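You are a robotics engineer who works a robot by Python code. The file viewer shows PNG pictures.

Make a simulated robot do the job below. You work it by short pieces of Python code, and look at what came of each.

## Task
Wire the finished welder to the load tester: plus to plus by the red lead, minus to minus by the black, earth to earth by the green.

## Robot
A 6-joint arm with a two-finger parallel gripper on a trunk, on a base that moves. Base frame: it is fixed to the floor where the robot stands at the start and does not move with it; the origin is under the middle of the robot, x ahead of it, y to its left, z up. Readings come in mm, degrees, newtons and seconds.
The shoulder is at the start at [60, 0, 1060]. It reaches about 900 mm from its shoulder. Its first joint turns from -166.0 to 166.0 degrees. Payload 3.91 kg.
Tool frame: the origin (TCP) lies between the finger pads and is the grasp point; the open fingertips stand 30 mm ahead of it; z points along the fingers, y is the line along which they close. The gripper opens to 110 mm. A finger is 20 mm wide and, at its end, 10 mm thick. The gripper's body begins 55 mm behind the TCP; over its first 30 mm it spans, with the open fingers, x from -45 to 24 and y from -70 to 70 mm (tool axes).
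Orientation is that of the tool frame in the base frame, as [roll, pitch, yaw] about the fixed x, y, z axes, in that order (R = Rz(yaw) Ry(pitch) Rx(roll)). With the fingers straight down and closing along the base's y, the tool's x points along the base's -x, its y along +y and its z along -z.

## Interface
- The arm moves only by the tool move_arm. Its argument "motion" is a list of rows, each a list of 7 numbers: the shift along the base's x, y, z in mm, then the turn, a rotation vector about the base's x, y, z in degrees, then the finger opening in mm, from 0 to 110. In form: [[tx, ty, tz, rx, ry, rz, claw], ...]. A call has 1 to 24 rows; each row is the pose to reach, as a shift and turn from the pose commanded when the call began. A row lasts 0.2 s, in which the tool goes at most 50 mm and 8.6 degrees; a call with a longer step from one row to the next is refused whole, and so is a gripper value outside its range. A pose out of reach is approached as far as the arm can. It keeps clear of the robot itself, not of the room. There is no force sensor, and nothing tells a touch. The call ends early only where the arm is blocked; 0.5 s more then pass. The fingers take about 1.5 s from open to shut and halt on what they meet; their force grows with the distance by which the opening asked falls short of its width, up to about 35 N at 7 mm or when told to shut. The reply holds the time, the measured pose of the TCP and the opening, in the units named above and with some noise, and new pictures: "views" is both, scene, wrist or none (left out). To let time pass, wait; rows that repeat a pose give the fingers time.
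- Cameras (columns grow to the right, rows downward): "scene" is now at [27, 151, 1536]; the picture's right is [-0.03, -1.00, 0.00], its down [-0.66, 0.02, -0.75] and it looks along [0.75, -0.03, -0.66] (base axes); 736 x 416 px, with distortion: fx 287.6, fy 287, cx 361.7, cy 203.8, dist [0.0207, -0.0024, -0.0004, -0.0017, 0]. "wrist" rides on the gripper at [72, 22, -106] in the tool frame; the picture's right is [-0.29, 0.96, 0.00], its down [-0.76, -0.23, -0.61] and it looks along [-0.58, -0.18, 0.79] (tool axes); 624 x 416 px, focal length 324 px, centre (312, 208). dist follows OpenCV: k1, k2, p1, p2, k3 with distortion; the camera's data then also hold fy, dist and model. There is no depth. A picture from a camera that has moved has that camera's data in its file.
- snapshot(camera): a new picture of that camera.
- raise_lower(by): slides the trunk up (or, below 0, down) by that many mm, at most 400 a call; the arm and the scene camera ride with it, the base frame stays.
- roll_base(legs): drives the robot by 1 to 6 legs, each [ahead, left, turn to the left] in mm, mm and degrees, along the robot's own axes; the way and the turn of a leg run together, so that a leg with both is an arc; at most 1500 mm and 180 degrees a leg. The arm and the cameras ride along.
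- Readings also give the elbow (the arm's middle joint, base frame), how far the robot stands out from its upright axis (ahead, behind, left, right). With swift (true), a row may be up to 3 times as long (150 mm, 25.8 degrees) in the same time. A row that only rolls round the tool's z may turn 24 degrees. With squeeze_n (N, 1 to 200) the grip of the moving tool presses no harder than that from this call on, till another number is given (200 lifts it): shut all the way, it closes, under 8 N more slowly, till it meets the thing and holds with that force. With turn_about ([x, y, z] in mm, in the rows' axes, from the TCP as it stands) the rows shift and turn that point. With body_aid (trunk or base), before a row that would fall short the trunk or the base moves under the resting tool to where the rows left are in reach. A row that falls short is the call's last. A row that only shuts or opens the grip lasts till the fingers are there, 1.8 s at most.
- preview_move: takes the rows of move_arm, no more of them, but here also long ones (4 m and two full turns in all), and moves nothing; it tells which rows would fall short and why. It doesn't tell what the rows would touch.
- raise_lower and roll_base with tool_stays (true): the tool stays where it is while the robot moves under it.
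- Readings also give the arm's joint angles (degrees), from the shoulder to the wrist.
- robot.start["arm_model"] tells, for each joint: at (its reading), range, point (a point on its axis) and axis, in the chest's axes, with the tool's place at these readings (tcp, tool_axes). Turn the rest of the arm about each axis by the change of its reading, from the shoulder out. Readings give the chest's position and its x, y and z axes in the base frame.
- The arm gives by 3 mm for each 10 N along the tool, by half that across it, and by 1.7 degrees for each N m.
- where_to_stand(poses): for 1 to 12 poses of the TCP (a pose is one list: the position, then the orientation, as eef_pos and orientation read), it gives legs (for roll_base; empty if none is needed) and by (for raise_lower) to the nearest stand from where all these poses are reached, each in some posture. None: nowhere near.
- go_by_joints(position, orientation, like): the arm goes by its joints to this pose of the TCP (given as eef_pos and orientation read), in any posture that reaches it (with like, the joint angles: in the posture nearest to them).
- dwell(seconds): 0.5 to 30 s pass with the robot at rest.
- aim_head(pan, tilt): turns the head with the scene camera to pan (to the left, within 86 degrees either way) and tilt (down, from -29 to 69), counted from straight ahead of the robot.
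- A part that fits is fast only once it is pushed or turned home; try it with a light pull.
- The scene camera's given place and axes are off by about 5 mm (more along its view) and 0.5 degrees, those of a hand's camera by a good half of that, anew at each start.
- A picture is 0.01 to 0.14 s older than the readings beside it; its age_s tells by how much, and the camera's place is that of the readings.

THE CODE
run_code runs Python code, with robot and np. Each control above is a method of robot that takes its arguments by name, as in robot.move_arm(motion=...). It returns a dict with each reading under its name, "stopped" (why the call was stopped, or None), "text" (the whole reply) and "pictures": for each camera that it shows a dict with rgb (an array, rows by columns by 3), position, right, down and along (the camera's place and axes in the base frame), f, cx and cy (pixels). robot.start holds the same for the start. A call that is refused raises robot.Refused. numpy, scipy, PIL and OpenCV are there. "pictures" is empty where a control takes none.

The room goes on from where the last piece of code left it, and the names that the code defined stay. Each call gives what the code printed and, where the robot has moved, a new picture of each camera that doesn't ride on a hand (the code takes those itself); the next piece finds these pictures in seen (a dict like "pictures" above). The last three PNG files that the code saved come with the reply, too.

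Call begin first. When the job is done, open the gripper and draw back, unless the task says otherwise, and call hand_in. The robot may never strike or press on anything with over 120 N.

Request:
begin()

```text
The code runs in /workdir/runs/start0.
time: 0.0
eef_pos: [383.3, 104.0, 1280.9]
orientation: [180.0, 0.0, 180.0]
gripper_width: 109.9
joint angles: [-17.7, 6.0, 0.0, 68.7, 0.0, 105.4, 17.7]
elbow: [68.1, 0.7, 1427.5]
trunk travel left (down, up): [-500.0, 90.0]
robot x, y, heading: [-1.1, -3.0, 0.2]
stands out: [433.0, 296.0, 296.0, 296.0]
chest position: [0.4, 1.0, 1060.4]
chest axes: [[1.0, 0.0, -0.0002], [0.0, 1.0, -0.0006], [0.0002, 0.0006, 1.0]]
head pan, tilt: [-1.9, 41.4]
at 0 s; pictures: scene
```

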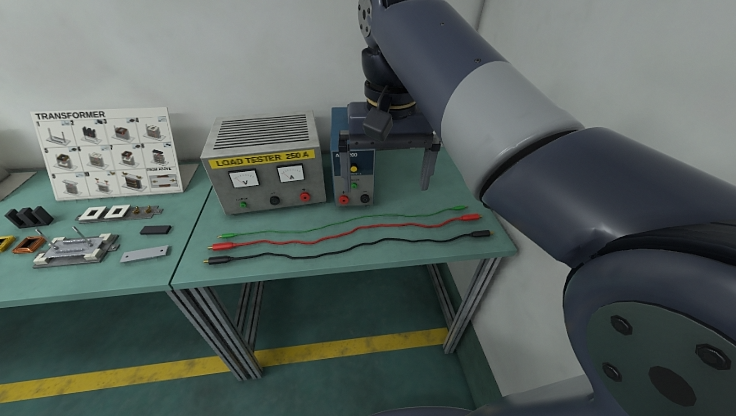

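```python
import json, cv2
from PIL import Image
s=robot.start
for k,v in s.items():
    if k not in('pictures','text'): print(k, v)
print({k:{kk:(vv if kk!='rgb' else vv.shape) for kk,vv in v.items()} for k,v in s['pictures'].items()})
r=robot.snapshot(camera='wrist')
print(r['text'])
print({k:{kk:(vv if kk!='rgb' else vv.shape) for kk,vv in v.items()} for k,v in r['pictures'].items()})
Image.fromarray(r['pictures']['wrist']['rgb']).resize((1248,832),Image.LANCZOS).save('w.png')
im=s['pictures']['scene']['rgb']
Image.fromarray(im[90:290,180:530]).resize((1400,800),Image.LANCZOS).save('s.png')
```

```text
stopped None
time 0.0
eef_pos [383.3, 104.0, 1280.9]
orientation [180.0, 0.0, 180.0]
gripper_width 109.9
joint angles [-17.7, 6.0, 0.0, 68.7, 0.0, 105.4, 17.7]
elbow [68.1, 0.7, 1427.5]
trunk travel left (down, up) [-500.0, 90.0]
robot x, y, heading [-1.1, -3.0, 0.2]
stands out [433.0, 296.0, 296.0, 296.0]
chest position [0.4, 1.0, 1060.4]
chest axes [[1.0, 0.0, -0.0002], [0.0, 1.0, -0.0006], [0.0002, 0.0006, 1.0]]
head pan, tilt [-1.9, 41.4]
arm_model {'at': [-17.74, 5.96, 0.0, 68.65, 0.0, 105.38, 17.74], 'range': [[-164.0, 164.0], [-84.0, 118.0], [0.0, 0.0], [2.0, 152.0], [-164.0, 164.0], [-115.0, 115.0], [-172.0, 172.0]], 'point': [[59.8, -0.6, -165.5], [59.7, -0.7, 0.2], [70.5, 2.7, 108.8], [67.3, 1.6, 365.3], [173.6, 35.6, 365.0], [383.4, 102.6, 425.7], [383.4, 102.7, 355.7]], 'axis': [[0.0002, 0.0006, -1.0], [-0.3046, 0.9525, 0.0005], [0.0, 0.0, 0.0], [-0.3046, 0.9525, 0.0005], [0.9183, 0.2936, 0.2657], [-0.3046, 0.9525, 0.0004], [0.0003, 0.0006, -1.0]], 'slides': [False, False, False, False, False, False, False], 'tcp': [383.4, 102.7, 220.7], 'tool_axes': [[-1.0, 0.0001, -0.0003], [0.0001, 1.0, 0.0006], [0.0003, 0.0006, -1.0]]}
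{'scene': {'position': array([  27.,  151., 1536.]), 'right': array([-3.280e-02, -9.995e-01,  6.000e-04]), 'down': array([-0.6614,  0.0212, -0.7497]), 'along': array([ 0.7493, -0.025 , -0.6618]), 'f': 287.6, 'cx': 361.7, 'cy': 203.8, 'fy': 287.0, 'dist': array([ 0.0207, -0.0024, -0.0004, -0.0017,  0.    ]), 'model': 'radial', 'age_s': 0.036, 'rgb': (416, 736, 3)}, 'wrist': {'position': array([ 311.3,  126.3, 1387.9]), 'right': array([ 0.2911,  0.9567, -0.0013]), 'down': array([ 0.7592, -0.2302,  0.6088]), 'along': array([ 0.5822, -0.1782, -0.7933]), 'f': 323.8, 'cx': 312.0, 'cy': 208.0, 'age_s': 0.023, 'rgb': (416, 624, 3)}}
taken
{'wrist': {'position': array([ 311.3,  126.3, 1387.9]), 'right': array([ 0.2911,  0.9567, -0.0013]), 'down': array([ 0.7592, -0.2302,  0.6088]), 'along': array([ 0.5822, -0.1782, -0.7933]), 'f': 323.8, 'cx': 312.0, 'cy': 208.0, 'age_s': 0.023, 'rgb': (416, 624, 3)}}
at 0 s; pictures: w.png, s.png
```

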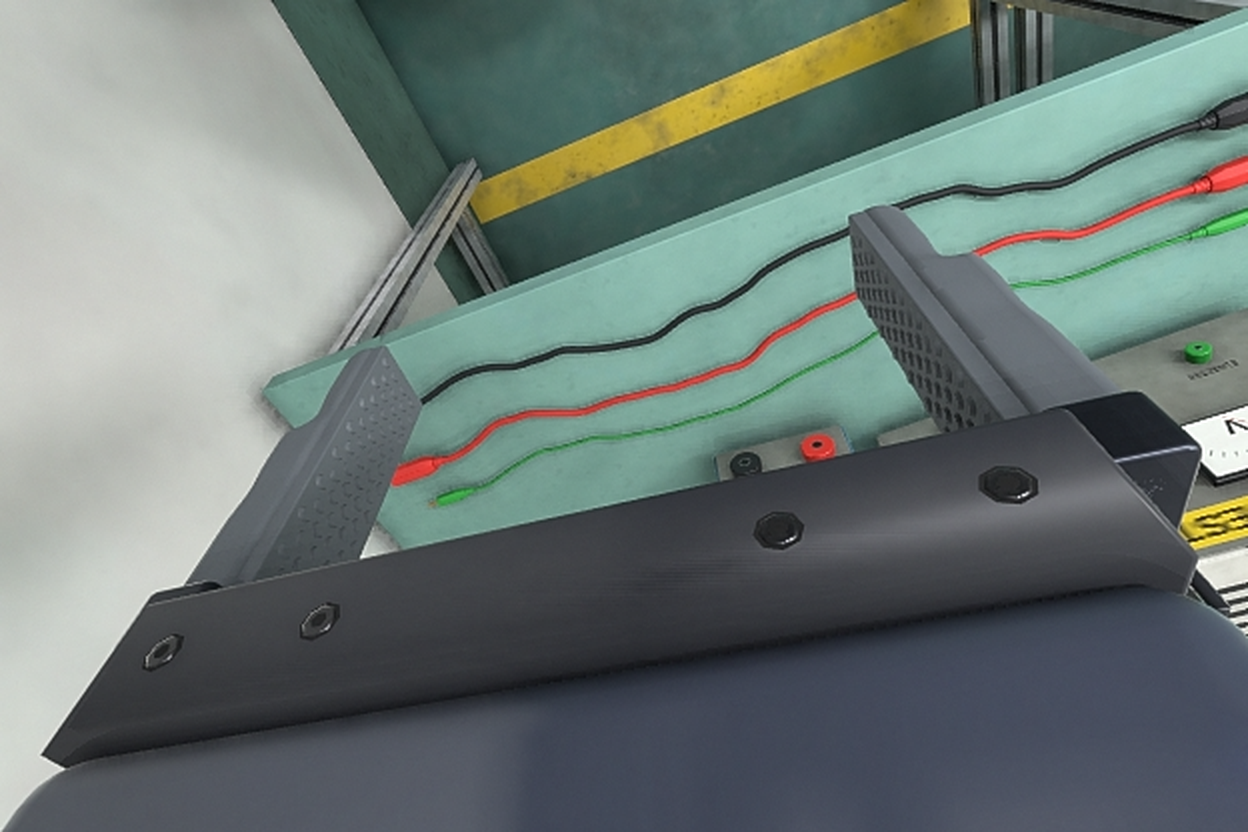

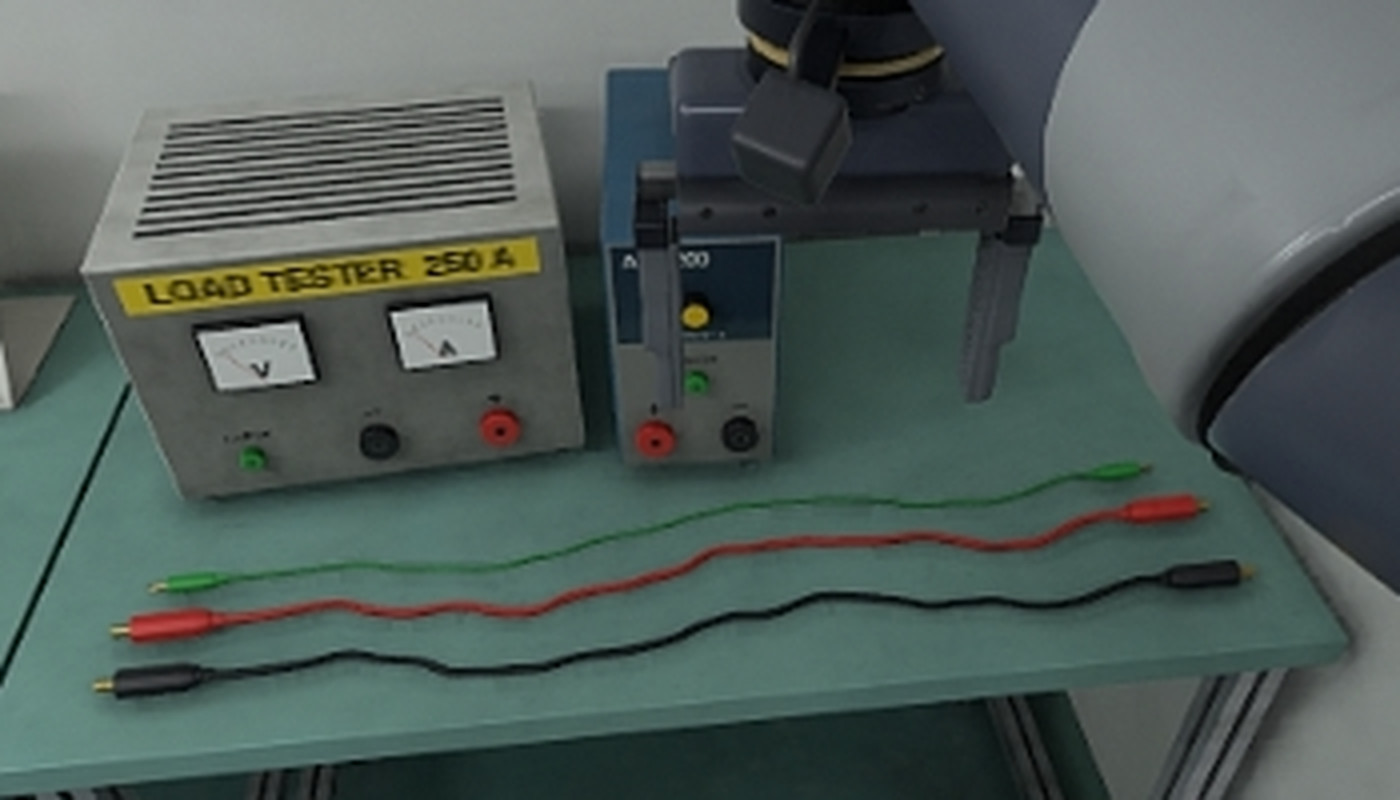

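```python
from scipy.spatial.transform import Rotation as Rot
np.set_printoptions(precision=1,suppress=True,linewidth=150)
def ray(p,u,v):
    if 'dist' in p and p['dist'] is not None:
        K=np.array([[p['f'],0,p['cx']],[0,p.get('fy',p['f']),p['cy']],[0,0,1]])
        x,y=cv2.undistortPoints(np.array([[[u,v]]],float),K,np.array(p['dist']))[0,0]
    else:
        x=(u-p['cx'])/p['f'];y=(v-p['cy'])/p['f']
    d=np.array(p['along'])+x*np.array(p['right'])+y*np.array(p['down'])
    return np.array(p['position'],float),d/np.linalg.norm(d)
def proj(p,P):
    P=np.atleast_2d(np.array(P,float))-p['position']
    c=np.stack([P@p['right'],P@p['down'],P@p['along']],1)
    K=np.array([[p['f'],0,p['cx']],[0,p.get('fy',p['f']),p['cy']],[0,0,1]])
    d=np.array(p.get('dist',np.zeros(5)),float)
    return cv2.projectPoints(c,np.zeros(3),np.zeros(3),K,d)[0][:,0,:]
def tri(obs):
    A=np.zeros((3,3));b=np.zeros(3);rs=[]
    for p,u,v in obs:
        o,d=ray(p,u,v);M=np.eye(3)-np.outer(d,d);A+=M;b+=M@o;rs.append((o,M))
    X=np.linalg.solve(A,b)
    return X,[round(float(np.linalg.norm(M@(X-o))),1) for o,M in rs]
def onz(p,u,v,z):
    o,d=ray(p,u,v);return o+d*(z-o[2])/d[2]
def onplane(p,u,v,P0,n):
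    o,d=ray(p,u,v);return o+d*((np.array(P0)-o)@n)/(d@n)
def crop(p,box,name,sc=4,grid=0):
    im=p['rgb'] if isinstance(p,dict) else p
    x0,y0,x1,y1=box
    a=cv2.resize(np.ascontiguousarray(im[y0:y1,x0:x1]),None,fx=sc,fy=sc,interpolation=cv2.INTER_CUBIC)
    if grid:
        for x in range((x0//grid+1)*grid,x1,grid):
            X=int((x-x0+.5)*sc);cv2.line(a,(X,0),(X,8),(255,255,0),1);cv2.putText(a,str(x),(X-12,20),0,.4,(255,255,0),1)
        for y in range((y0//grid+1)*grid,y1,grid):
            Y=int((y-y0+.5)*sc);cv2.line(a,(0,Y),(8,Y),(255,255,0),1);cv2.putText(a,str(y),(10,Y+4),0,.4,(255,255,0),1)
    Image.fromarray(a).save(name)
S0=robot.start['pictures']['scene'];W0=robot.start['pictures']['wrist']
sc=lambda x,y:(180+x/4-.5,90+y/4-.5)
wc=lambda x,y:(x/2-.5,y/2-.5)
for n,a,b in [('wred',(655,440),(817,445)),('wblk',(740,435),(745,465)),('tgreen',(252,460),(1199,353)),('green R tip',(1150,467),(432,503)),('red R back',(1125,513),(440,462)),('red L back',(215,622),(1208,183)),('blk L back',(205,677),(1210,122)),('corner',(1348,640),(268,388))]:
    print(n,tri([(S0,*sc(*a)),(W0,*wc(*b))]))
```

```text
wred (array([718.8, 184. , 943.5]), [2.5, 2.5])
wblk (array([718.6, 117.4, 948. ]), [1.7, 1.7])
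tgreen (array([736.6, 511.4, 915.1]), [1.7, 1.7])
green R tip (array([ 731.6, -223.3,  889.4]), [3.4, 3.4])
red R back (array([ 681.9, -188.9,  886.2]), [2.5, 2.5])
red L back (array([596.1, 509.2, 881.6]), [0.4, 0.4])
blk L back (array([549.6, 503.8, 876.7]), [0.2, 0.2])
corner (array([ 560.9, -322.1,  866.3]), [4.8, 4.8])
at 0 s; pictures: none, as the robot has not moved
```

```python
def RofO(o): return Rot.from_euler('xyz',o,degrees=True).as_matrix()
def OofR(R): return Rot.from_matrix(R).as_euler('xyz',degrees=True)
class St: pass
C=St(); C.p=np.array(robot.start['eef_pos'],float); C.R=RofO(robot.start['orientation']); C.g=110.; C.last=robot.start
def sync(r):
    C.p=np.array(r['eef_pos'],float); C.R=RofO(r['orientation']); C.last=r
def show(r):
    print('t',r['time'],'pos',r['eef_pos'],'ori',r['orientation'],'g',r['gripper_width'],'J',r['joint angles'],'stopped',r['stopped'])
def rows_to(p,R,g,step=40,astep=7,p0=None,R0=None,g0=None):
    p0=C.p if p0 is None else p0; R0=C.R if R0 is None else R0
    rv=Rot.from_matrix(R@R0.T).as_rotvec()
    n=int(max(1,np.ceil(np.linalg.norm(p-p0)/step),np.ceil(np.degrees(np.linalg.norm(rv))/astep)))
    return [(p0+(p-p0)*(i/n),Rot.from_rotvec(rv*i/n).as_matrix()@R0,g) for i in range(1,n+1)]
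def torows(poses):
    return [[*map(float,p-C.p),*map(float,np.degrees(Rot.from_matrix(R@C.R.T).as_rotvec())),float(g)] for p,R,g in poses]
def run(poses,views=None,verbose=True,**kw):
    for i in range(0,len(poses),24):
        ch=poses[i:i+24]
        k=dict(kw)
        if views and i+24>=len(poses): k['views']=views
        r=robot.move_arm(motion=torows(ch),**k)
        C.last=r
        C.p,C.R,C.g=ch[-1][0].copy(),ch[-1][1].copy(),ch[-1][2]
        err=np.linalg.norm(np.array(r['eef_pos'])-C.p)
        if r['stopped'] or err>12:
            print('!!! STOP/short',r['text']); sync(r); return r
    if verbose: show(r)
    return r
def mv(p=None,R=None,g=None,step=40,astep=7,views=None,**kw):
    p=C.p if p is None else np.array(p,float); R=C.R if R is None else R; g=C.g if g is None else g
    return run(rows_to(p,R,g,step,astep),views=views,**kw)
def prev(p,R):
    return robot.preview_move(motion=torows([(np.array(p,float),R,C.g)]))['text']
def Rz(a): return Rot.from_euler('z',a,degrees=True).as_matrix()
def Ry(a): return Rot.from_euler('y',a,degrees=True).as_matrix()
def Rx(a): return Rot.from_euler('x',a,degrees=True).as_matrix()
RD=RofO([180,0,180])
def snap(c='wrist'): return robot.snapshot(camera=c)['pictures'][c]
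r=robot.roll_base(legs=[[0,200,0]])
print(r['text']); sync(r)
```

```text
time: 1.9
eef_pos: [383.9, 306.6, 1279.1]
orientation: [-179.8, 0.0, -179.7]
gripper_width: 109.9
joint angles: [-17.7, 6.0, 0.0, 68.7, -0.1, 105.4, 17.7]
elbow: [69.2, 203.0, 1426.3]
trunk travel left (down, up): [-500.0, 90.0]
robot x, y, heading: [-1.2, 202.1, 0.4]
stands out: [433.0, 296.0, 296.0, 296.0]
chest position: [-0.7, 199.7, 1060.0]
chest axes: [[1.0, 0.0045, -0.0003], [-0.0045, 1.0, -0.0007], [0.0003, 0.0007, 1.0]]
head pan, tilt: [-1.9, 41.4]
at 2 s; pictures: scene
```

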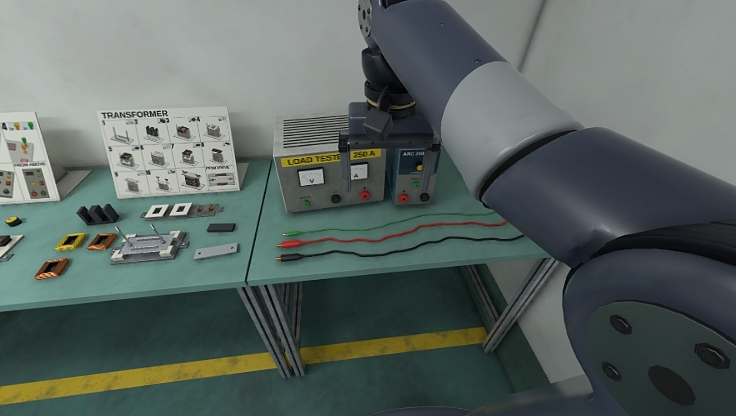

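```python
R35=Ry(-35)@RD
print(prev([560,150,1050],R35))
r=mv([560,150,1050],R35,views='wrist')
W1=r['pictures']['wrist']
crop(W1,(0,0,624,416),'w.png',2,50)
```

```text
every row is in reach
t 4.8 pos [558.1, 149.1, 1052.7] ori [-180.0, 35.0, -179.8] g 109.9 J [8.1, 21.5, 0.0, 97.5, 10.3, 26.6, -15.9] stopped None
at 5 s; pictures: scene, w.png
```

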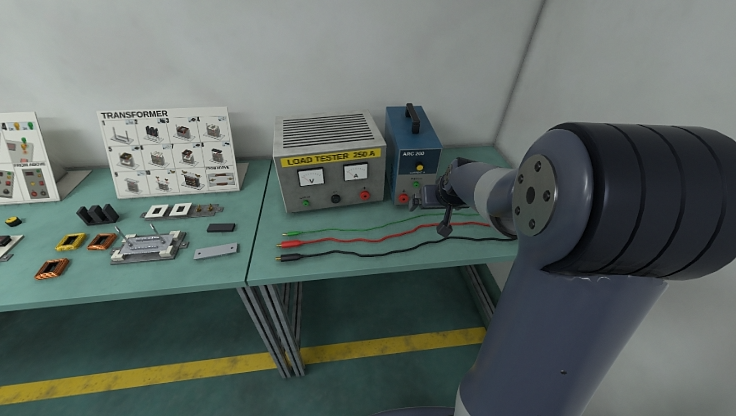

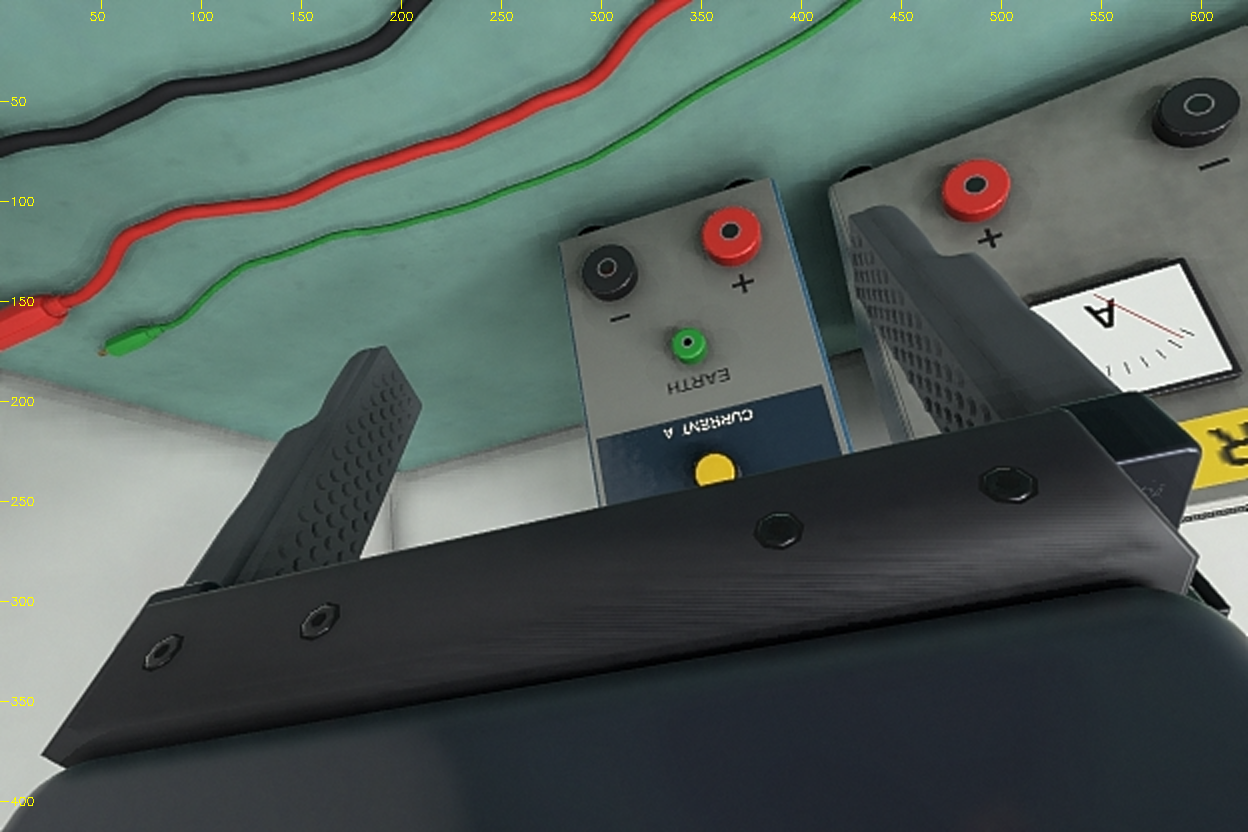

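```python
for i in range(4):
    r=robot.dwell(seconds=0.5); p=snap()
    print(r['eef_pos'],r['orientation'],r['robot x, y, heading'],r['chest position'],p['position'],np.round(p['along'],4).tolist())
r=mv([640,140,985],R35,views='wrist'); W2=r['pictures']['wrist']
crop(W2,(0,0,624,416),'w.png',2,50)
```

```text
[558.1, 149.1, 1052.6] [-180.0, 35.0, -179.8] [-1.2, 202.0, 0.4] [-0.4, 199.3, 1060.0] [ 438.1  171.  1098.2] [0.9325, -0.1734, -0.3166]
[558.1, 149.1, 1052.6] [-180.0, 35.0, -179.8] [-1.2, 202.0, 0.4] [-0.4, 199.3, 1060.0] [ 438.1  171.  1098.2] [0.9325, -0.1734, -0.3166]
[558.1, 149.1, 1052.6] [-180.0, 35.0, -179.8] [-1.2, 202.0, 0.4] [-0.4, 199.3, 1060.0] [ 438.1  171.  1098.2] [0.9325, -0.1734, -0.3167]
[558.1, 149.1, 1052.6] [-180.0, 35.0, -179.8] [-1.2, 202.0, 0.4] [-0.4, 199.3, 1060.0] [ 438.1  171.  1098.2] [0.9325, -0.1734, -0.3167]
t 7.9 pos [640.5, 138.4, 986.4] ori [180.0, 35.0, -179.7] g 109.9 J [8.0, 38.2, 0.0, 85.0, 12.0, 22.5, -17.6] stopped None
at 8 s; pictures: scene, w.png
```

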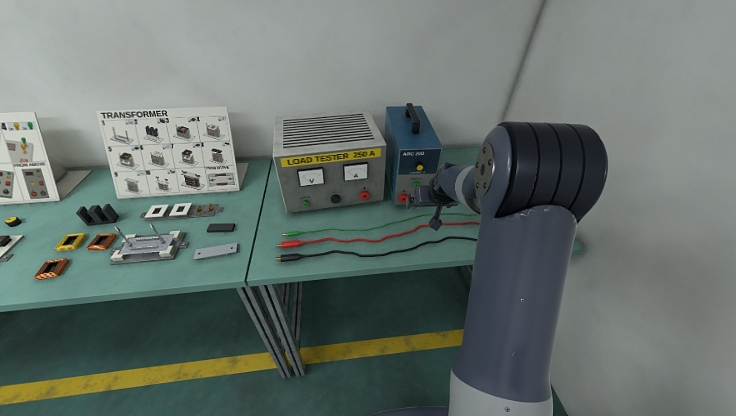

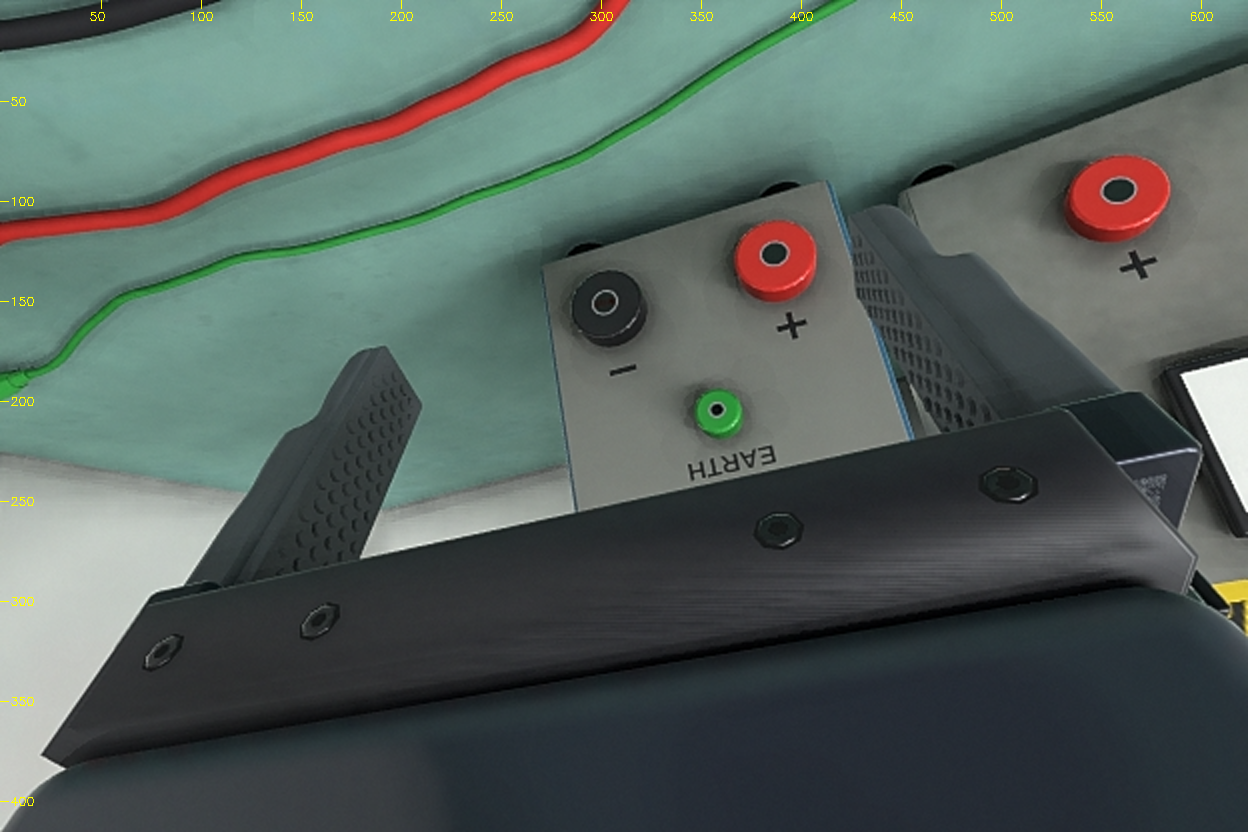

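```python
for n,a,b in [('wred',(730,231),(774,254)),('wblk',(607,268),(604,302)),('wgrn',(687,342),(717,409)),('tred',(975,184),(1118,190))]:
    print(n,tri([(W1,*wc(*a)),(W2,*wc(*b))]))
views=[]
def grab(r):
    p=r['pictures']['wrist']; p['tcp']=np.array(r['eef_pos']); p['R']=RofO(r['orientation']); views.append(p); return p
W1['tcp']=np.array([558.1,149.1,1052.7]);W1['R']=RofO([-180,35,-179.8]);W2['tcp']=np.array([640.5,138.4,986.4]);W2['R']=RofO([180,35,-179.7])
views+= [W1,W2]
r=mv([640,260,975],R35,views='wrist'); crop(grab(r),(0,0,624,416),'a.png',2,50)
r=mv([630,380,975],R35,views='wrist'); crop(grab(r),(0,0,624,416),'b.png',2,50)
r=mv([620,480,975],R35,views='wrist'); crop(grab(r),(0,0,624,416),'c.png',2,50)
```

```text
wred (array([750. , 187.8, 903. ]), [0.3, 0.3])
wblk (array([772.8, 114. , 890.6]), [0.2, 0.2])
wgrn (array([757.9, 152.5, 956.6]), [0.6, 0.6])
tred (array([765.9, 316.6, 906. ]), [0.1, 0.1])
t 9.3 pos [639.7, 259.3, 975.6] ori [-179.9, 35.0, -179.8] g 109.9 J [-6.8, 39.1, 0.0, 85.8, -11.4, 20.6, 16.4] stopped None
t 11.0 pos [630.2, 379.4, 976.7] ori [-179.9, 35.0, -179.7] g 109.9 J [-21.2, 41.4, 0.0, 81.4, -27.7, 26.7, 42.8] stopped None
t 12.1 pos [619.2, 478.6, 978.4] ori [-179.9, 35.0, -179.8] g 109.9 J [-31.9, 45.8, 0.0, 73.1, -32.3, 34.8, 54.6] stopped None
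at 12 s; pictures: scene, a.png, b.png, c.png
```

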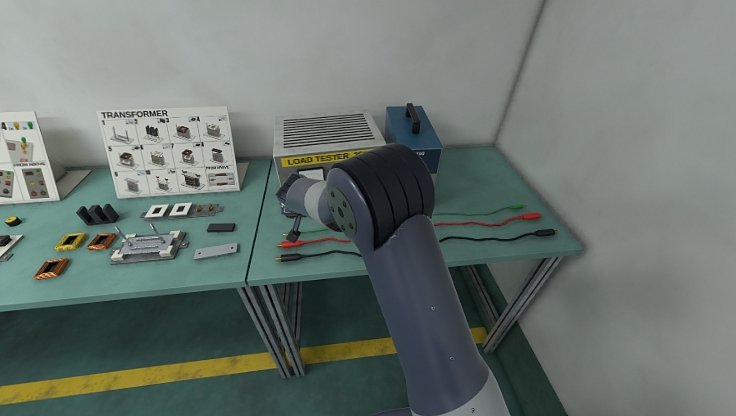

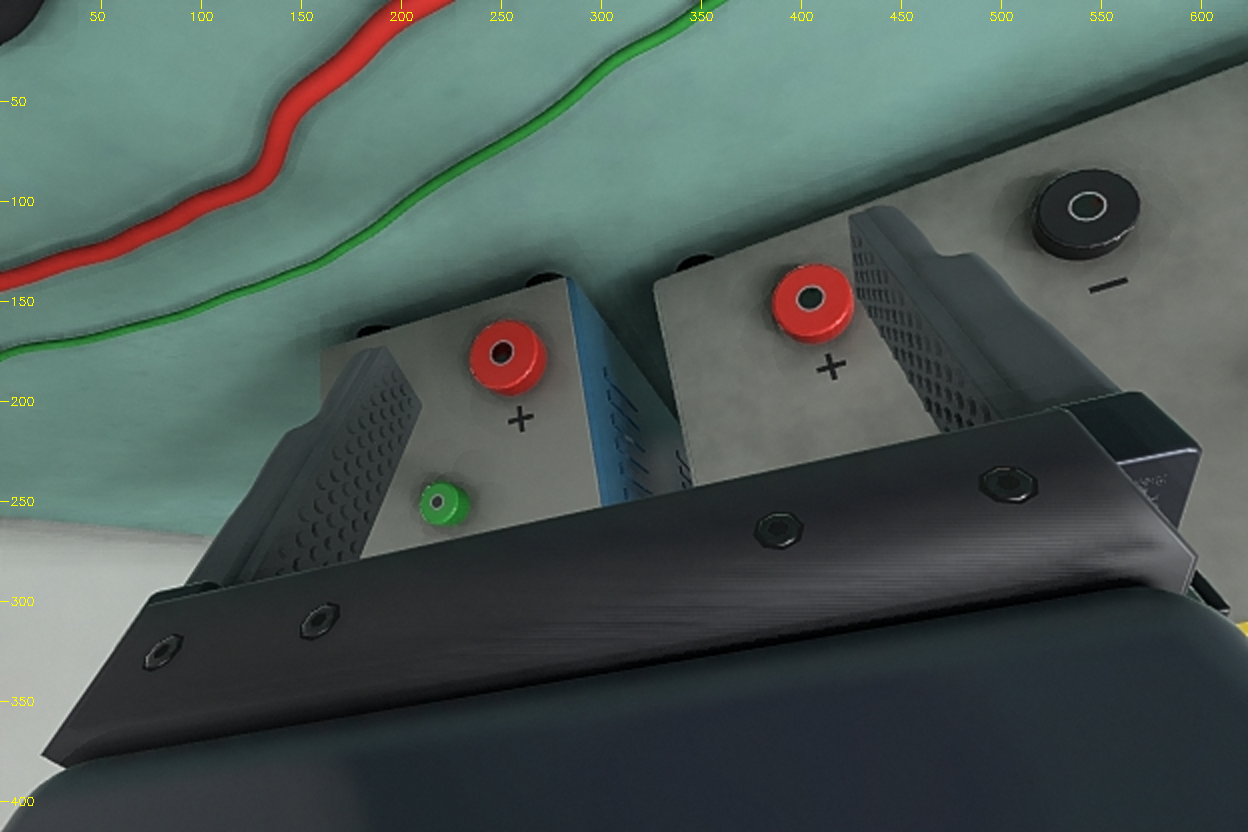

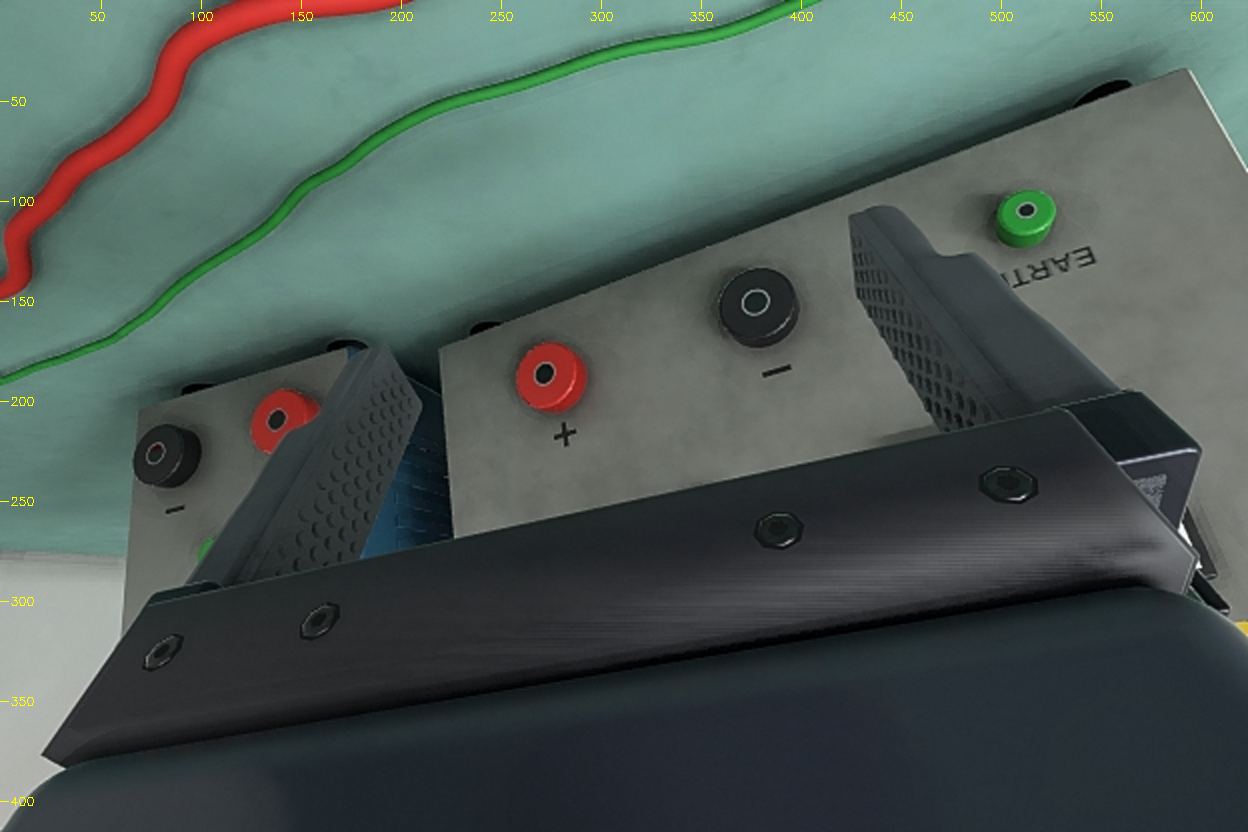

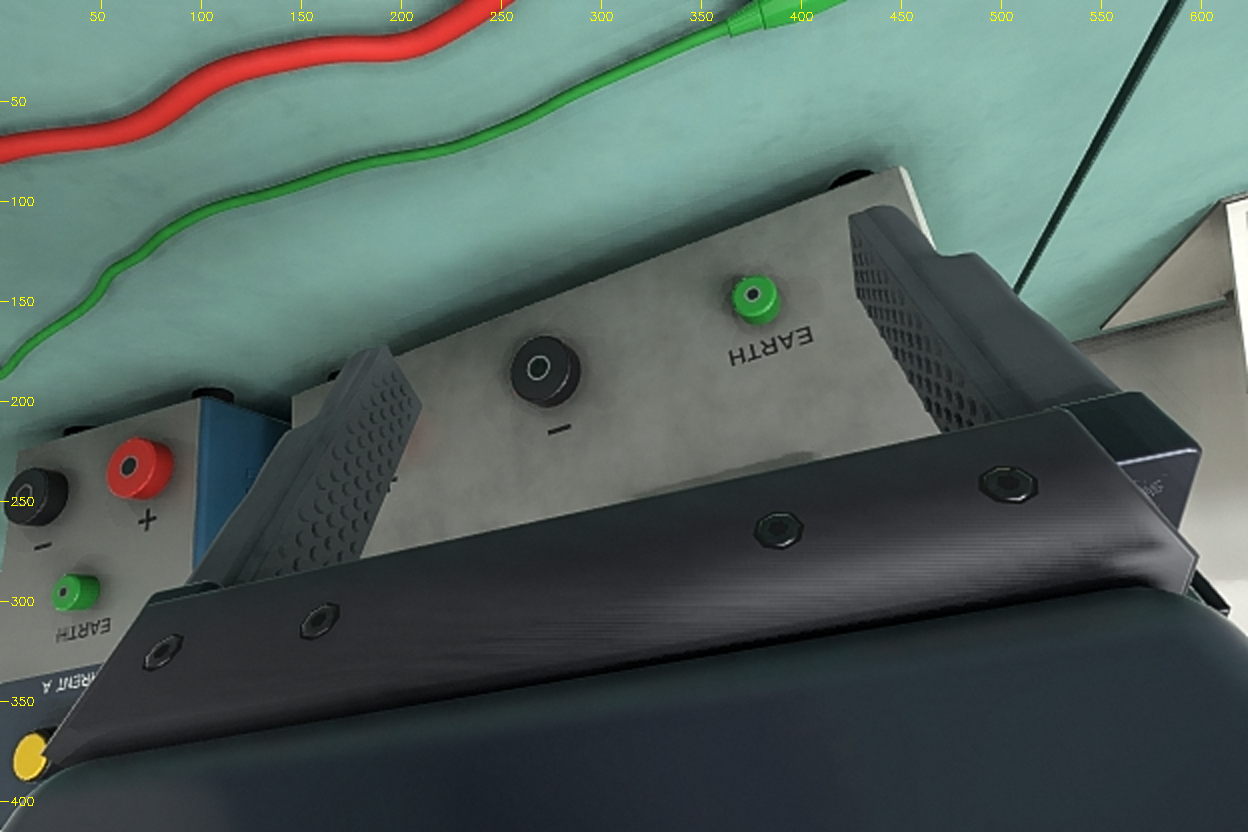

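```python
R25=Ry(-25)@RD
for p,R in [([660,500,945],R25),([650,440,960],Rz(-25)@R25),([670,400,945],R25),([660,350,955],Rz(25)@R35),([680,300,945],R25),([660,230,955],Rz(-25)@R35),([670,180,945],R25),([665,110,955],Rz(25)@R35),([665,130,1000],Ry(-45)@RD)]:
    r=mv(p,R,views='wrist'); grab(r)
def sheet(vs,name,nc=3):
    ims=[v['rgb'] if isinstance(v,dict) else v for v in vs]
    while len(ims)%nc: ims.append(np.zeros_like(ims[0]))
    Image.fromarray(np.vstack([np.hstack(ims[i:i+nc]) for i in range(0,len(ims),nc)])).save(name)
sheet(views[5:],'a.png')
init={'wred':[(0,730,231),(1,774,254),(2,502,352),(3,277,420),(4,129,466)],'wblk':[(0,607,268),(1,604,302),(3,155,453)],'wgrn':[(0,687,342),(1,717,409),(2,437,502),(4,63,593)],'tred':[(0,975,184),(1,1118,190),(2,811,298),(3,545,373)],'tblk':[(0,1199,104),(2,1087,206),(3,756,302),(4,538,368)],'tgrn':[(3,1026,210),(4,752,294)]}
SK={}
for n,o in init.items():
    X,e=tri([(views[i],*wc(x,y)) for i,x,y in o]); SK[n]=X; print(n,X,e)
```

```text
t 13.0 pos [658.9, 498.4, 946.2] ori [180.0, 25.0, 179.9] g 109.9 J [-29.9, 57.0, 0.0, 54.0, -16.5, 48.0, 39.0] stopped None
t 14.2 pos [649.0, 438.3, 961.0] ori [179.7, 24.9, 155.0] g 109.9 J [-27.9, 53.9, 0.0, 57.5, -24.0, 55.3, 64.6] stopped None
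t 15.5 pos [669.0, 398.0, 947.2] ori [-179.9, 24.9, -180.0] g 109.9 J [-20.3, 52.2, 0.0, 63.6, -12.9, 41.3, 28.6] stopped None
t 16.7 pos [660.0, 349.1, 957.1] ori [179.9, 34.8, -155.2] g 109.9 J [-11.0, 45.6, 0.0, 77.9, 19.8, 23.6, -29.4] stopped None
t 17.9 pos [679.6, 299.3, 946.8] ori [179.9, 24.9, 179.8] g 109.9 J [-10.2, 49.7, 0.0, 68.4, -7.2, 37.4, 15.4] stopped None
t 19.1 pos [658.6, 227.1, 955.9] ori [180.0, 35.0, 155.2] g 109.9 J [-8.5, 45.0, 0.0, 79.1, -37.6, 31.1, 61.9] stopped None
t 20.5 pos [669.4, 177.2, 946.4] ori [179.8, 25.0, 180.0] g 109.9 J [2.9, 47.4, 0.0, 72.9, 2.3, 34.7, -4.2] stopped None
t 22.4 pos [663.7, 109.6, 956.7] ori [179.6, 35.1, -155.0] g 109.9 J [16.2, 47.5, 0.0, 74.5, 39.2, 36.9, -68.6] stopped None
t 23.7 pos [663.0, 129.7, 1000.7] ori [179.7, 44.7, 180.0] g 109.9 J [9.2, 38.9, 0.0, 85.5, 30.4, 13.0, -36.0] stopped None
wred [757.3 188.2 898.7] [0.3, 0.6, 0.6, 0.8, 0.9]
wblk [758.2 116.5 899. ] [0.6, 0.4, 0.3]
wgrn [758.8 152.3 956.6] [0.5, 0.8, 0.8, 0.4]
tred [769.3 318.3 904.5] [0.4, 0.4, 1.0, 0.5]
tblk [753.8 416.6 904.3] [0.7, 0.7, 0.5, 0.6]
tgrn [738.  514.7 903.8] [0.6, 0.6]
at 24 s; pictures: scene, a.png
```

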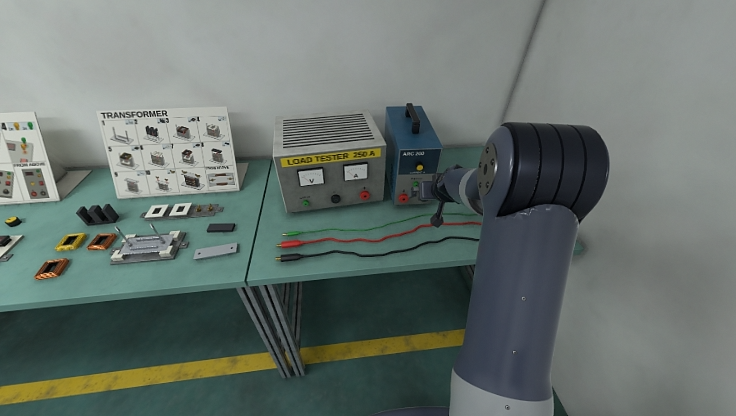

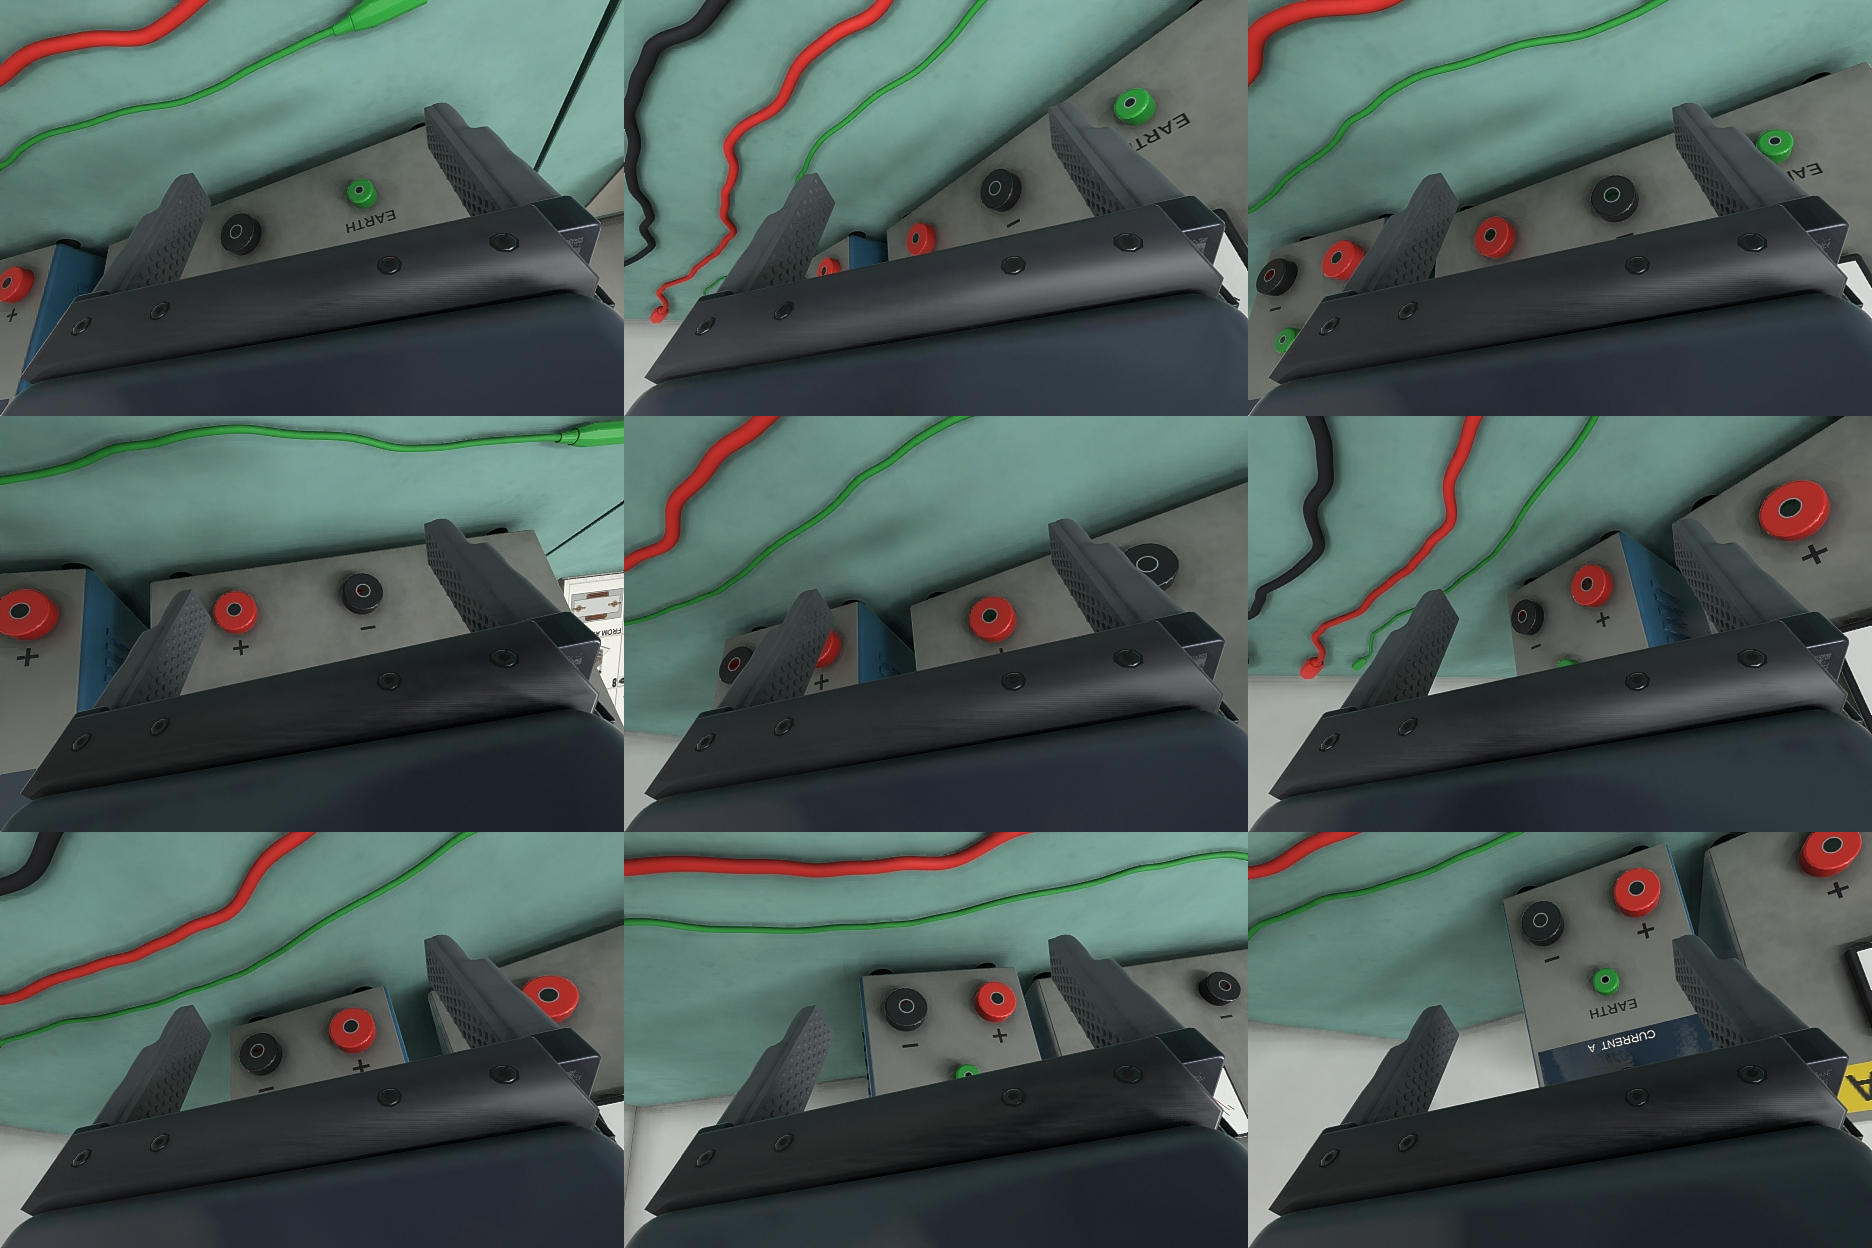

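```python
from scipy.ndimage import map_coordinates, gaussian_filter
from scipy.optimize import least_squares, minimize
YAW={'w':0.7,'t':9.05}
def circ(X,yaw,r,n=40):
    a=np.linspace(0,2*np.pi,n,endpoint=False); e1=Rz(yaw)@[0,1,0]
    return X+r*(np.outer(np.cos(a),e1)+np.outer(np.sin(a),[0,0,1]))
def ringfit(p,n,X=None,rad=None,srch=6):
    X=SK[n] if X is None else X
    rad=rad or (3.2 if 'grn' in n else 5.4)
    c=proj(p,X)[0]
    if not(12<c[0]<612 and 12<c[1]<404): return None
    g=p['rgb'].astype(float).min(2)
    pts=proj(p,circ(X,YAW[n[0]],rad))-c
    def f(q):
        s=q[2]; d=1.6/np.linalg.norm(pts,axis=1,keepdims=True)
        S=lambda k:map_coordinates(g,[(c+q[:2]+pts*k)[:,1],(c+q[:2]+pts*k)[:,0]],order=1,mode='nearest')
        v=S(s)-0.5*S(s+d)-0.5*S(s-d)
        return -np.mean(np.sign(v)*np.sqrt(np.abs(v)+1e-6))
    best=min(((f(np.array([x,y,s])),x,y,s) for x in np.arange(-srch,srch+.1,1) for y in np.arange(-srch,srch+.1,1) for s in(.9,1,1.1)))
    o=minimize(f,best[1:],method='Nelder-Mead',options=dict(initial_simplex=np.array(best[1:])+np.array([[0,0,0],[.5,0,0],[0,.5,0],[0,0,.05]]),xatol=.01,fatol=1e-3))
    return c+o.x[:2],o.x[2]*rad,-o.fun,o.x[:2]
OBS=[]
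for i,p in enumerate(views):
    for n in SK:
        o=ringfit(p,n)
        if o and o[2]>3.6: OBS.append((i,n,o[0])); print(i,n,o[0],round(o[1],2),round(o[2],1),o[3])
```

```text
0 wred [364.6 115. ] 5.26 7.1 [-0.2 -0.1]
0 wblk [303.  133.3] 5.19 7.3 [-0.1  0.3]
0 wgrn [343.4 170.5] 2.91 8.1 [-0.1 -0.1]
0 tred [487.4  91.9] 5.33 7.1 [-0.   0.1]
0 tblk [599.1  51.7] 5.23 8.2 [ 0.7 -0.6]
1 wred [386.7 126.3] 5.33 8.6 [ 1.  -0.6]
1 wblk [302.  150.7] 5.32 9.2 [ 0.8 -0.1]
1 wgrn [358.1 204.4] 2.86 8.6 [ 0.9 -0.2]
1 tred [558.9  94.7] 5.32 9.0 [ 0.9 -0.3]
2 wred [250.5 175.8] 5.32 7.8 [-0.3  0.9]
2 wgrn [218.1 250.5] 2.89 6.8 [-0.5  0.8]
2 tred [404.7 148.6] 5.3 8.3 [-0.5  1.3]
2 tblk [543.2 102.6] 5.27 9.9 [-0.4  1. ]
3 wred [137.9 209.4] 5.4 5.9 [-1.  0.]
3 wblk [ 77.3 226.3] 5.17 6.9 [ 0.1 -0. ]
3 tred [271.8 186.4] 5.34 7.8 [ 0. -0.]
3 tblk [377.4 150.7] 5.29 9.1 [-0.6 -0.3]
3 tgrn [512.7 104.6] 2.85 8.3 [ 0.1 -0.6]
4 wred [ 63.9 232.7] 5.33 6.2 [ 0.9 -0.1]
4 wgrn [ 31.  295.7] 2.76 5.6 [ 0.6 -0.4]
4 tblk [268.8 183.4] 5.25 8.6 [0.8 0.4]
4 tgrn [375.9 146.7] 2.86 7.6 [0.6 0.8]
5 tblk [235.4 231.1] 5.18 7.8 [ 1.8 -0.2]
5 tgrn [358.7 189.4] 2.82 7.6 [ 1.5 -0.2]
6 wred [199.3 270.4] 5.36 5.6 [-1.  -0.7]
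6 tred [291.1 237.7] 5.37 5.6 [ 0.6 -1.1]
6 tblk [370.4 187.6] 5.29 8.1 [ 0.1 -1.5]
6 tgrn [505.4 102.1] 2.88 8.9 [ 1.6 -2.8]
7 wred [ 88.1 257. ] 5.21 6.5 [0.5 1.3]
7 wblk [ 21.  274.7] 5.17 7.5 [2.1 1.3]
7 wgrn [ 34.1 339.2] 2.81 6.4 [0.1 1.4]
7 tred [241.7 234.4] 5.34 7.2 [1.8 1.5]
7 tblk [363.4 194.2] 5.28 9.1 [0.9 1.5]
7 tgrn [526.4 140.4] 2.82 8.6 [1.7 1.7]
8 wred [ 19.5 194.3] 5.21 7.8 [0.1 1.6]
8 tred [233.9 193. ] 5.24 7.9 [-0.7  1.3]
8 tblk [362.7 174. ] 5.23 9.6 [-1.8  1. ]
9 wblk [109.6 247.7] 5.17 7.7 [0.8 1.2]
9 tred [365.2 199.1] 5.31 7.8 [0.8 1.6]
9 tblk [522.7 147.6] 5.32 9.3 [1.1 1.3]
10 wred [338.3 167.6] 5.31 7.6 [-1.   0.2]
10 wblk [273.7 199.8] 5.27 7.8 [-0.3  0.1]
10 tred [541.6  91.5] 5.31 9.1 [ 1.4 -0. ]
11 wred [350.4 193.7] 5.35 8.1 [-0.5  0.1]
11 wblk [256.8 218.3] 5.25 8.1 [-0.3  0.6]
11 tred [548.1 162.5] 5.27 8.5 [-0.8  0.6]
12 wred [372.9 165.9] 5.33 8.5 [0.6 1.9]
12 wblk [282.1 173.5] 5.26 9.6 [0.7 2.3]
12 wgrn [344.1 242.9] 2.79 4.3 [0.9 1.4]
12 tblk [600.4 153. ] 5.24 8.6 [-0.3  1.2]
13 wred [388.1  55.7] 5.35 8.7 [2.3 2.5]
13 wblk [292.   87.6] 5.23 8.9 [2.4 3. ]
13 wgrn [356.9 147.1] 2.86 8.7 [2.5 2.5]
at 24 s; pictures: none, as the robot has not moved
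```

```python
names=list(SK)
def corr(p,q):
    # q: 3 shift (camera axes), 3 rot deg (camera axes)
    M=np.stack([p['right'],p['down'],p['along']],1)
    M2=M@Rot.from_rotvec(np.radians(q[3:6])).as_matrix()
    o=dict(p); o['position']=np.array(p['position'])+M@q[:3]; o['right'],o['down'],o['along']=M2.T
    return o
def res(x):
    q=x[:6]; Xs=x[6:24].reshape(6,3); dv=x[24:].reshape(-1,6); out=[]
    cv=[corr(p,q+dv[i]) for i,p in enumerate(views)]
    for i,n,uv in OBS: out+=list((proj(cv[i],Xs[names.index(n)])[0]-uv)/0.15)
    out+=list(q[:3]/3)+list(q[3:]/0.3)+list((dv[:,:3]/0.5).ravel())+list((dv[:,3:]/0.1).ravel())
    return np.array(out)
x0=np.r_[np.zeros(6),np.array([SK[n] for n in names]).ravel(),np.zeros(6*len(views))]
o=least_squares(res,x0)
cov=np.linalg.inv(o.jac.T@o.jac); sd=np.sqrt(np.diag(cov))
np.set_printoptions(precision=2)
print(o.cost,len(OBS)*2); print(o.x[:6],sd[:6])
for i,n in enumerate(names): print(n,o.x[6+3*i:9+3*i],sd[6+3*i:9+3*i])
print(o.x[24:].reshape(-1,6))
for p in views[:14]:
    M=np.stack([p['right'],p['down'],p['along']],1)
    print(p['R'].T@(p['position']-p['tcp']), p['R'].T@p['along']*100, p['age_s'])
```

```text
19.64924028256895 106
[ 4.89  0.21 -1.16 -0.24 -0.15 -0.05] [0.72 1.43 0.9  0.11 0.1  0.08]
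wred [757.51 192.21 901.77] [0.7  0.75 1.59]
wblk [759.5  120.4  901.84] [0.8  0.73 1.6 ]
wgrn [758.44 156.45 959.65] [0.74 0.74 1.6 ]
tred [771.48 322.48 906.7 ] [0.66 0.77 1.6 ]
tblk [754.82 420.76 906.54] [0.72 0.76 1.62]
tgrn [738.18 518.94 906.33] [0.91 0.74 1.67]
[[ 0.4  -0.01  0.27 -0.02  0.04  0.05]
 [-0.21  0.4   0.3  -0.1  -0.04  0.04]
 [ 0.32 -0.1  -0.34  0.03  0.04 -0.01]
 [ 0.5   0.24  0.3  -0.03  0.08  0.03]
 [ 0.05 -0.23 -0.35  0.03 -0.02 -0.13]
 [-0.49  0.21 -0.1  -0.02 -0.09  0.04]
 [ 0.02  0.24  0.15 -0.04  0.01  0.01]
 [-0.31 -0.48 -0.21  0.07 -0.02  0.  ]
 [ 0.61  0.18  0.06 -0.02  0.11 -0.03]
 [-0.19 -0.2   0.21  0.03  0.01 -0.02]
 [ 0.23 -0.06 -0.05 -0.02  0.02 -0.02]
 [ 0.18  0.34 -0.03 -0.04  0.05  0.05]
 [-0.17  0.06 -0.2  -0.   -0.09 -0.03]
 [-0.81 -0.58 -0.05  0.1  -0.13 -0.  ]]
[  72.08   22.32 -106.14] [-58.2  -17.67  79.37] 0.025
[  72.95   23.84 -107.6 ] [-57.99 -17.81  79.5 ] 0.037
[  72.51   21.03 -106.96] [-58.2  -17.56  79.41] 0.018
[  73.85   21.35 -107.78] [-58.11 -17.73  79.43] 0.015
[  72.9    21.74 -106.75] [-58.11 -17.68  79.44] 0.03
[  71.26   22.51 -106.61] [-58.27 -17.49  79.37] 0.029
[  73.39   22.32 -107.49] [-58.12 -17.82  79.41] 0.027
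[  70.77   22.02 -105.98] [-58.14 -17.54  79.45] 0.025
[  73.17   20.94 -106.23] [-58.14 -17.71  79.41] 0.023
[  73.39   22.5  -107.34] [-58.34 -17.69  79.28] 0.021
[  72.46   22.53 -107.87] [-58.15 -17.58  79.44] 0.019
[  72.94   22.97 -107.09] [-57.97 -17.87  79.5 ] 0.034
[  71.47   23.2  -106.17] [-58.2  -17.88  79.33] 0.031
[  69.22   23.36 -107.35] [-58.18 -17.59  79.42] 0.045
at 24 s; pictures: none, as the robot has not moved
```

```python
Q=o.x[:6].copy()
for i,n in enumerate(names): SK[n]=o.x[6+3*i:9+3*i].copy()
r=mv([620,150,1000],R25)
FV=[]
for g in (60,24,0):
    r=mv(g=g); r=robot.dwell(seconds=.5); p=snap(); p['g']=r['gripper_width']; p['tcp']=np.array(r['eef_pos']); p['R']=RofO(r['orientation']); FV.append(p)
Mt=np.array([[-0.2911,0.9567,0.0013],[-0.7592,-0.2302,-0.6088],[-0.5822,-0.1782,0.7933]]).T
print(np.mean([p['R'].T@np.stack([p['right'],p['down'],p['along']],1) for p in views],0).T*100)
print(np.mean([p['R'].T@(p['position']-p['tcp']) for p in views],0))
Mt=np.mean([p['R'].T@np.stack([p['right'],p['down'],p['along']],1) for p in views],0); u,_,vt=np.linalg.svd(Mt); Mt=u@vt
ct=np.array([72.3,22.3,-106.9])
def toolcam(q): return corr(dict(position=ct,right=Mt[:,0],down=Mt[:,1],along=Mt[:,2],f=323.8,cx=312.,cy=208.),q)
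def drawpts(p,pts,box,sc,col=(255,255,0),img=None):
    x0,y0,x1,y1=box
    a=cv2.resize(np.ascontiguousarray(p['rgb'][y0:y1,x0:x1]),None,fx=sc,fy=sc,interpolation=cv2.INTER_CUBIC) if img is None else img
    for u,v in pts: cv2.circle(a,(int(round((u-x0+.5)*sc-.5)),int(round((v-y0+.5)*sc-.5))),2,col,-1)
    return a
ims=[]
for p in FV:
    P=[[x,s*p['g']/2,z] for x in(-10,10) for s in(-1,1) for z in(30,20,10,0)]
    a=drawpts(p,proj(toolcam(Q),P),(200,90,440,290),4)
    a=drawpts(p,proj(toolcam(Q*0),P),(200,90,440,290),4,(255,0,255),a)
    ims.append(a)
for a,n in zip(ims,'abc'): Image.fromarray(a).save(n+'.png')
```

```text
t 24.8 pos [619.3, 150.4, 1000.4] ori [-179.9, 25.0, -179.8] g 109.9 J [6.4, 36.4, 0.0, 81.5, 4.2, 37.3, -9.0] stopped None
t 25.7 pos [618.9, 150.5, 1000.2] ori [179.7, 24.8, -179.9] g 59.9 J [6.6, 36.4, 0.0, 81.5, 4.9, 37.5, -9.6] stopped None
t 27.0 pos [617.9, 148.9, 1000.6] ori [179.7, 24.8, -180.0] g 24.5 J [6.6, 36.3, 0.0, 81.5, 4.9, 37.6, -9.7] stopped None
t 28.3 pos [618.5, 151.7, 1000.5] ori [179.7, 24.6, -180.0] g 0.0 J [6.6, 36.4, 0.0, 81.5, 4.9, 37.6, -9.6] stopped None
[[-29.05  95.69   0.04]
 [-75.99 -23.05 -60.78]
 [-58.15 -17.69  79.41]]
[  72.31   22.33 -106.95]
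at 29 s; pictures: scene, a.png, b.png, c.png
```

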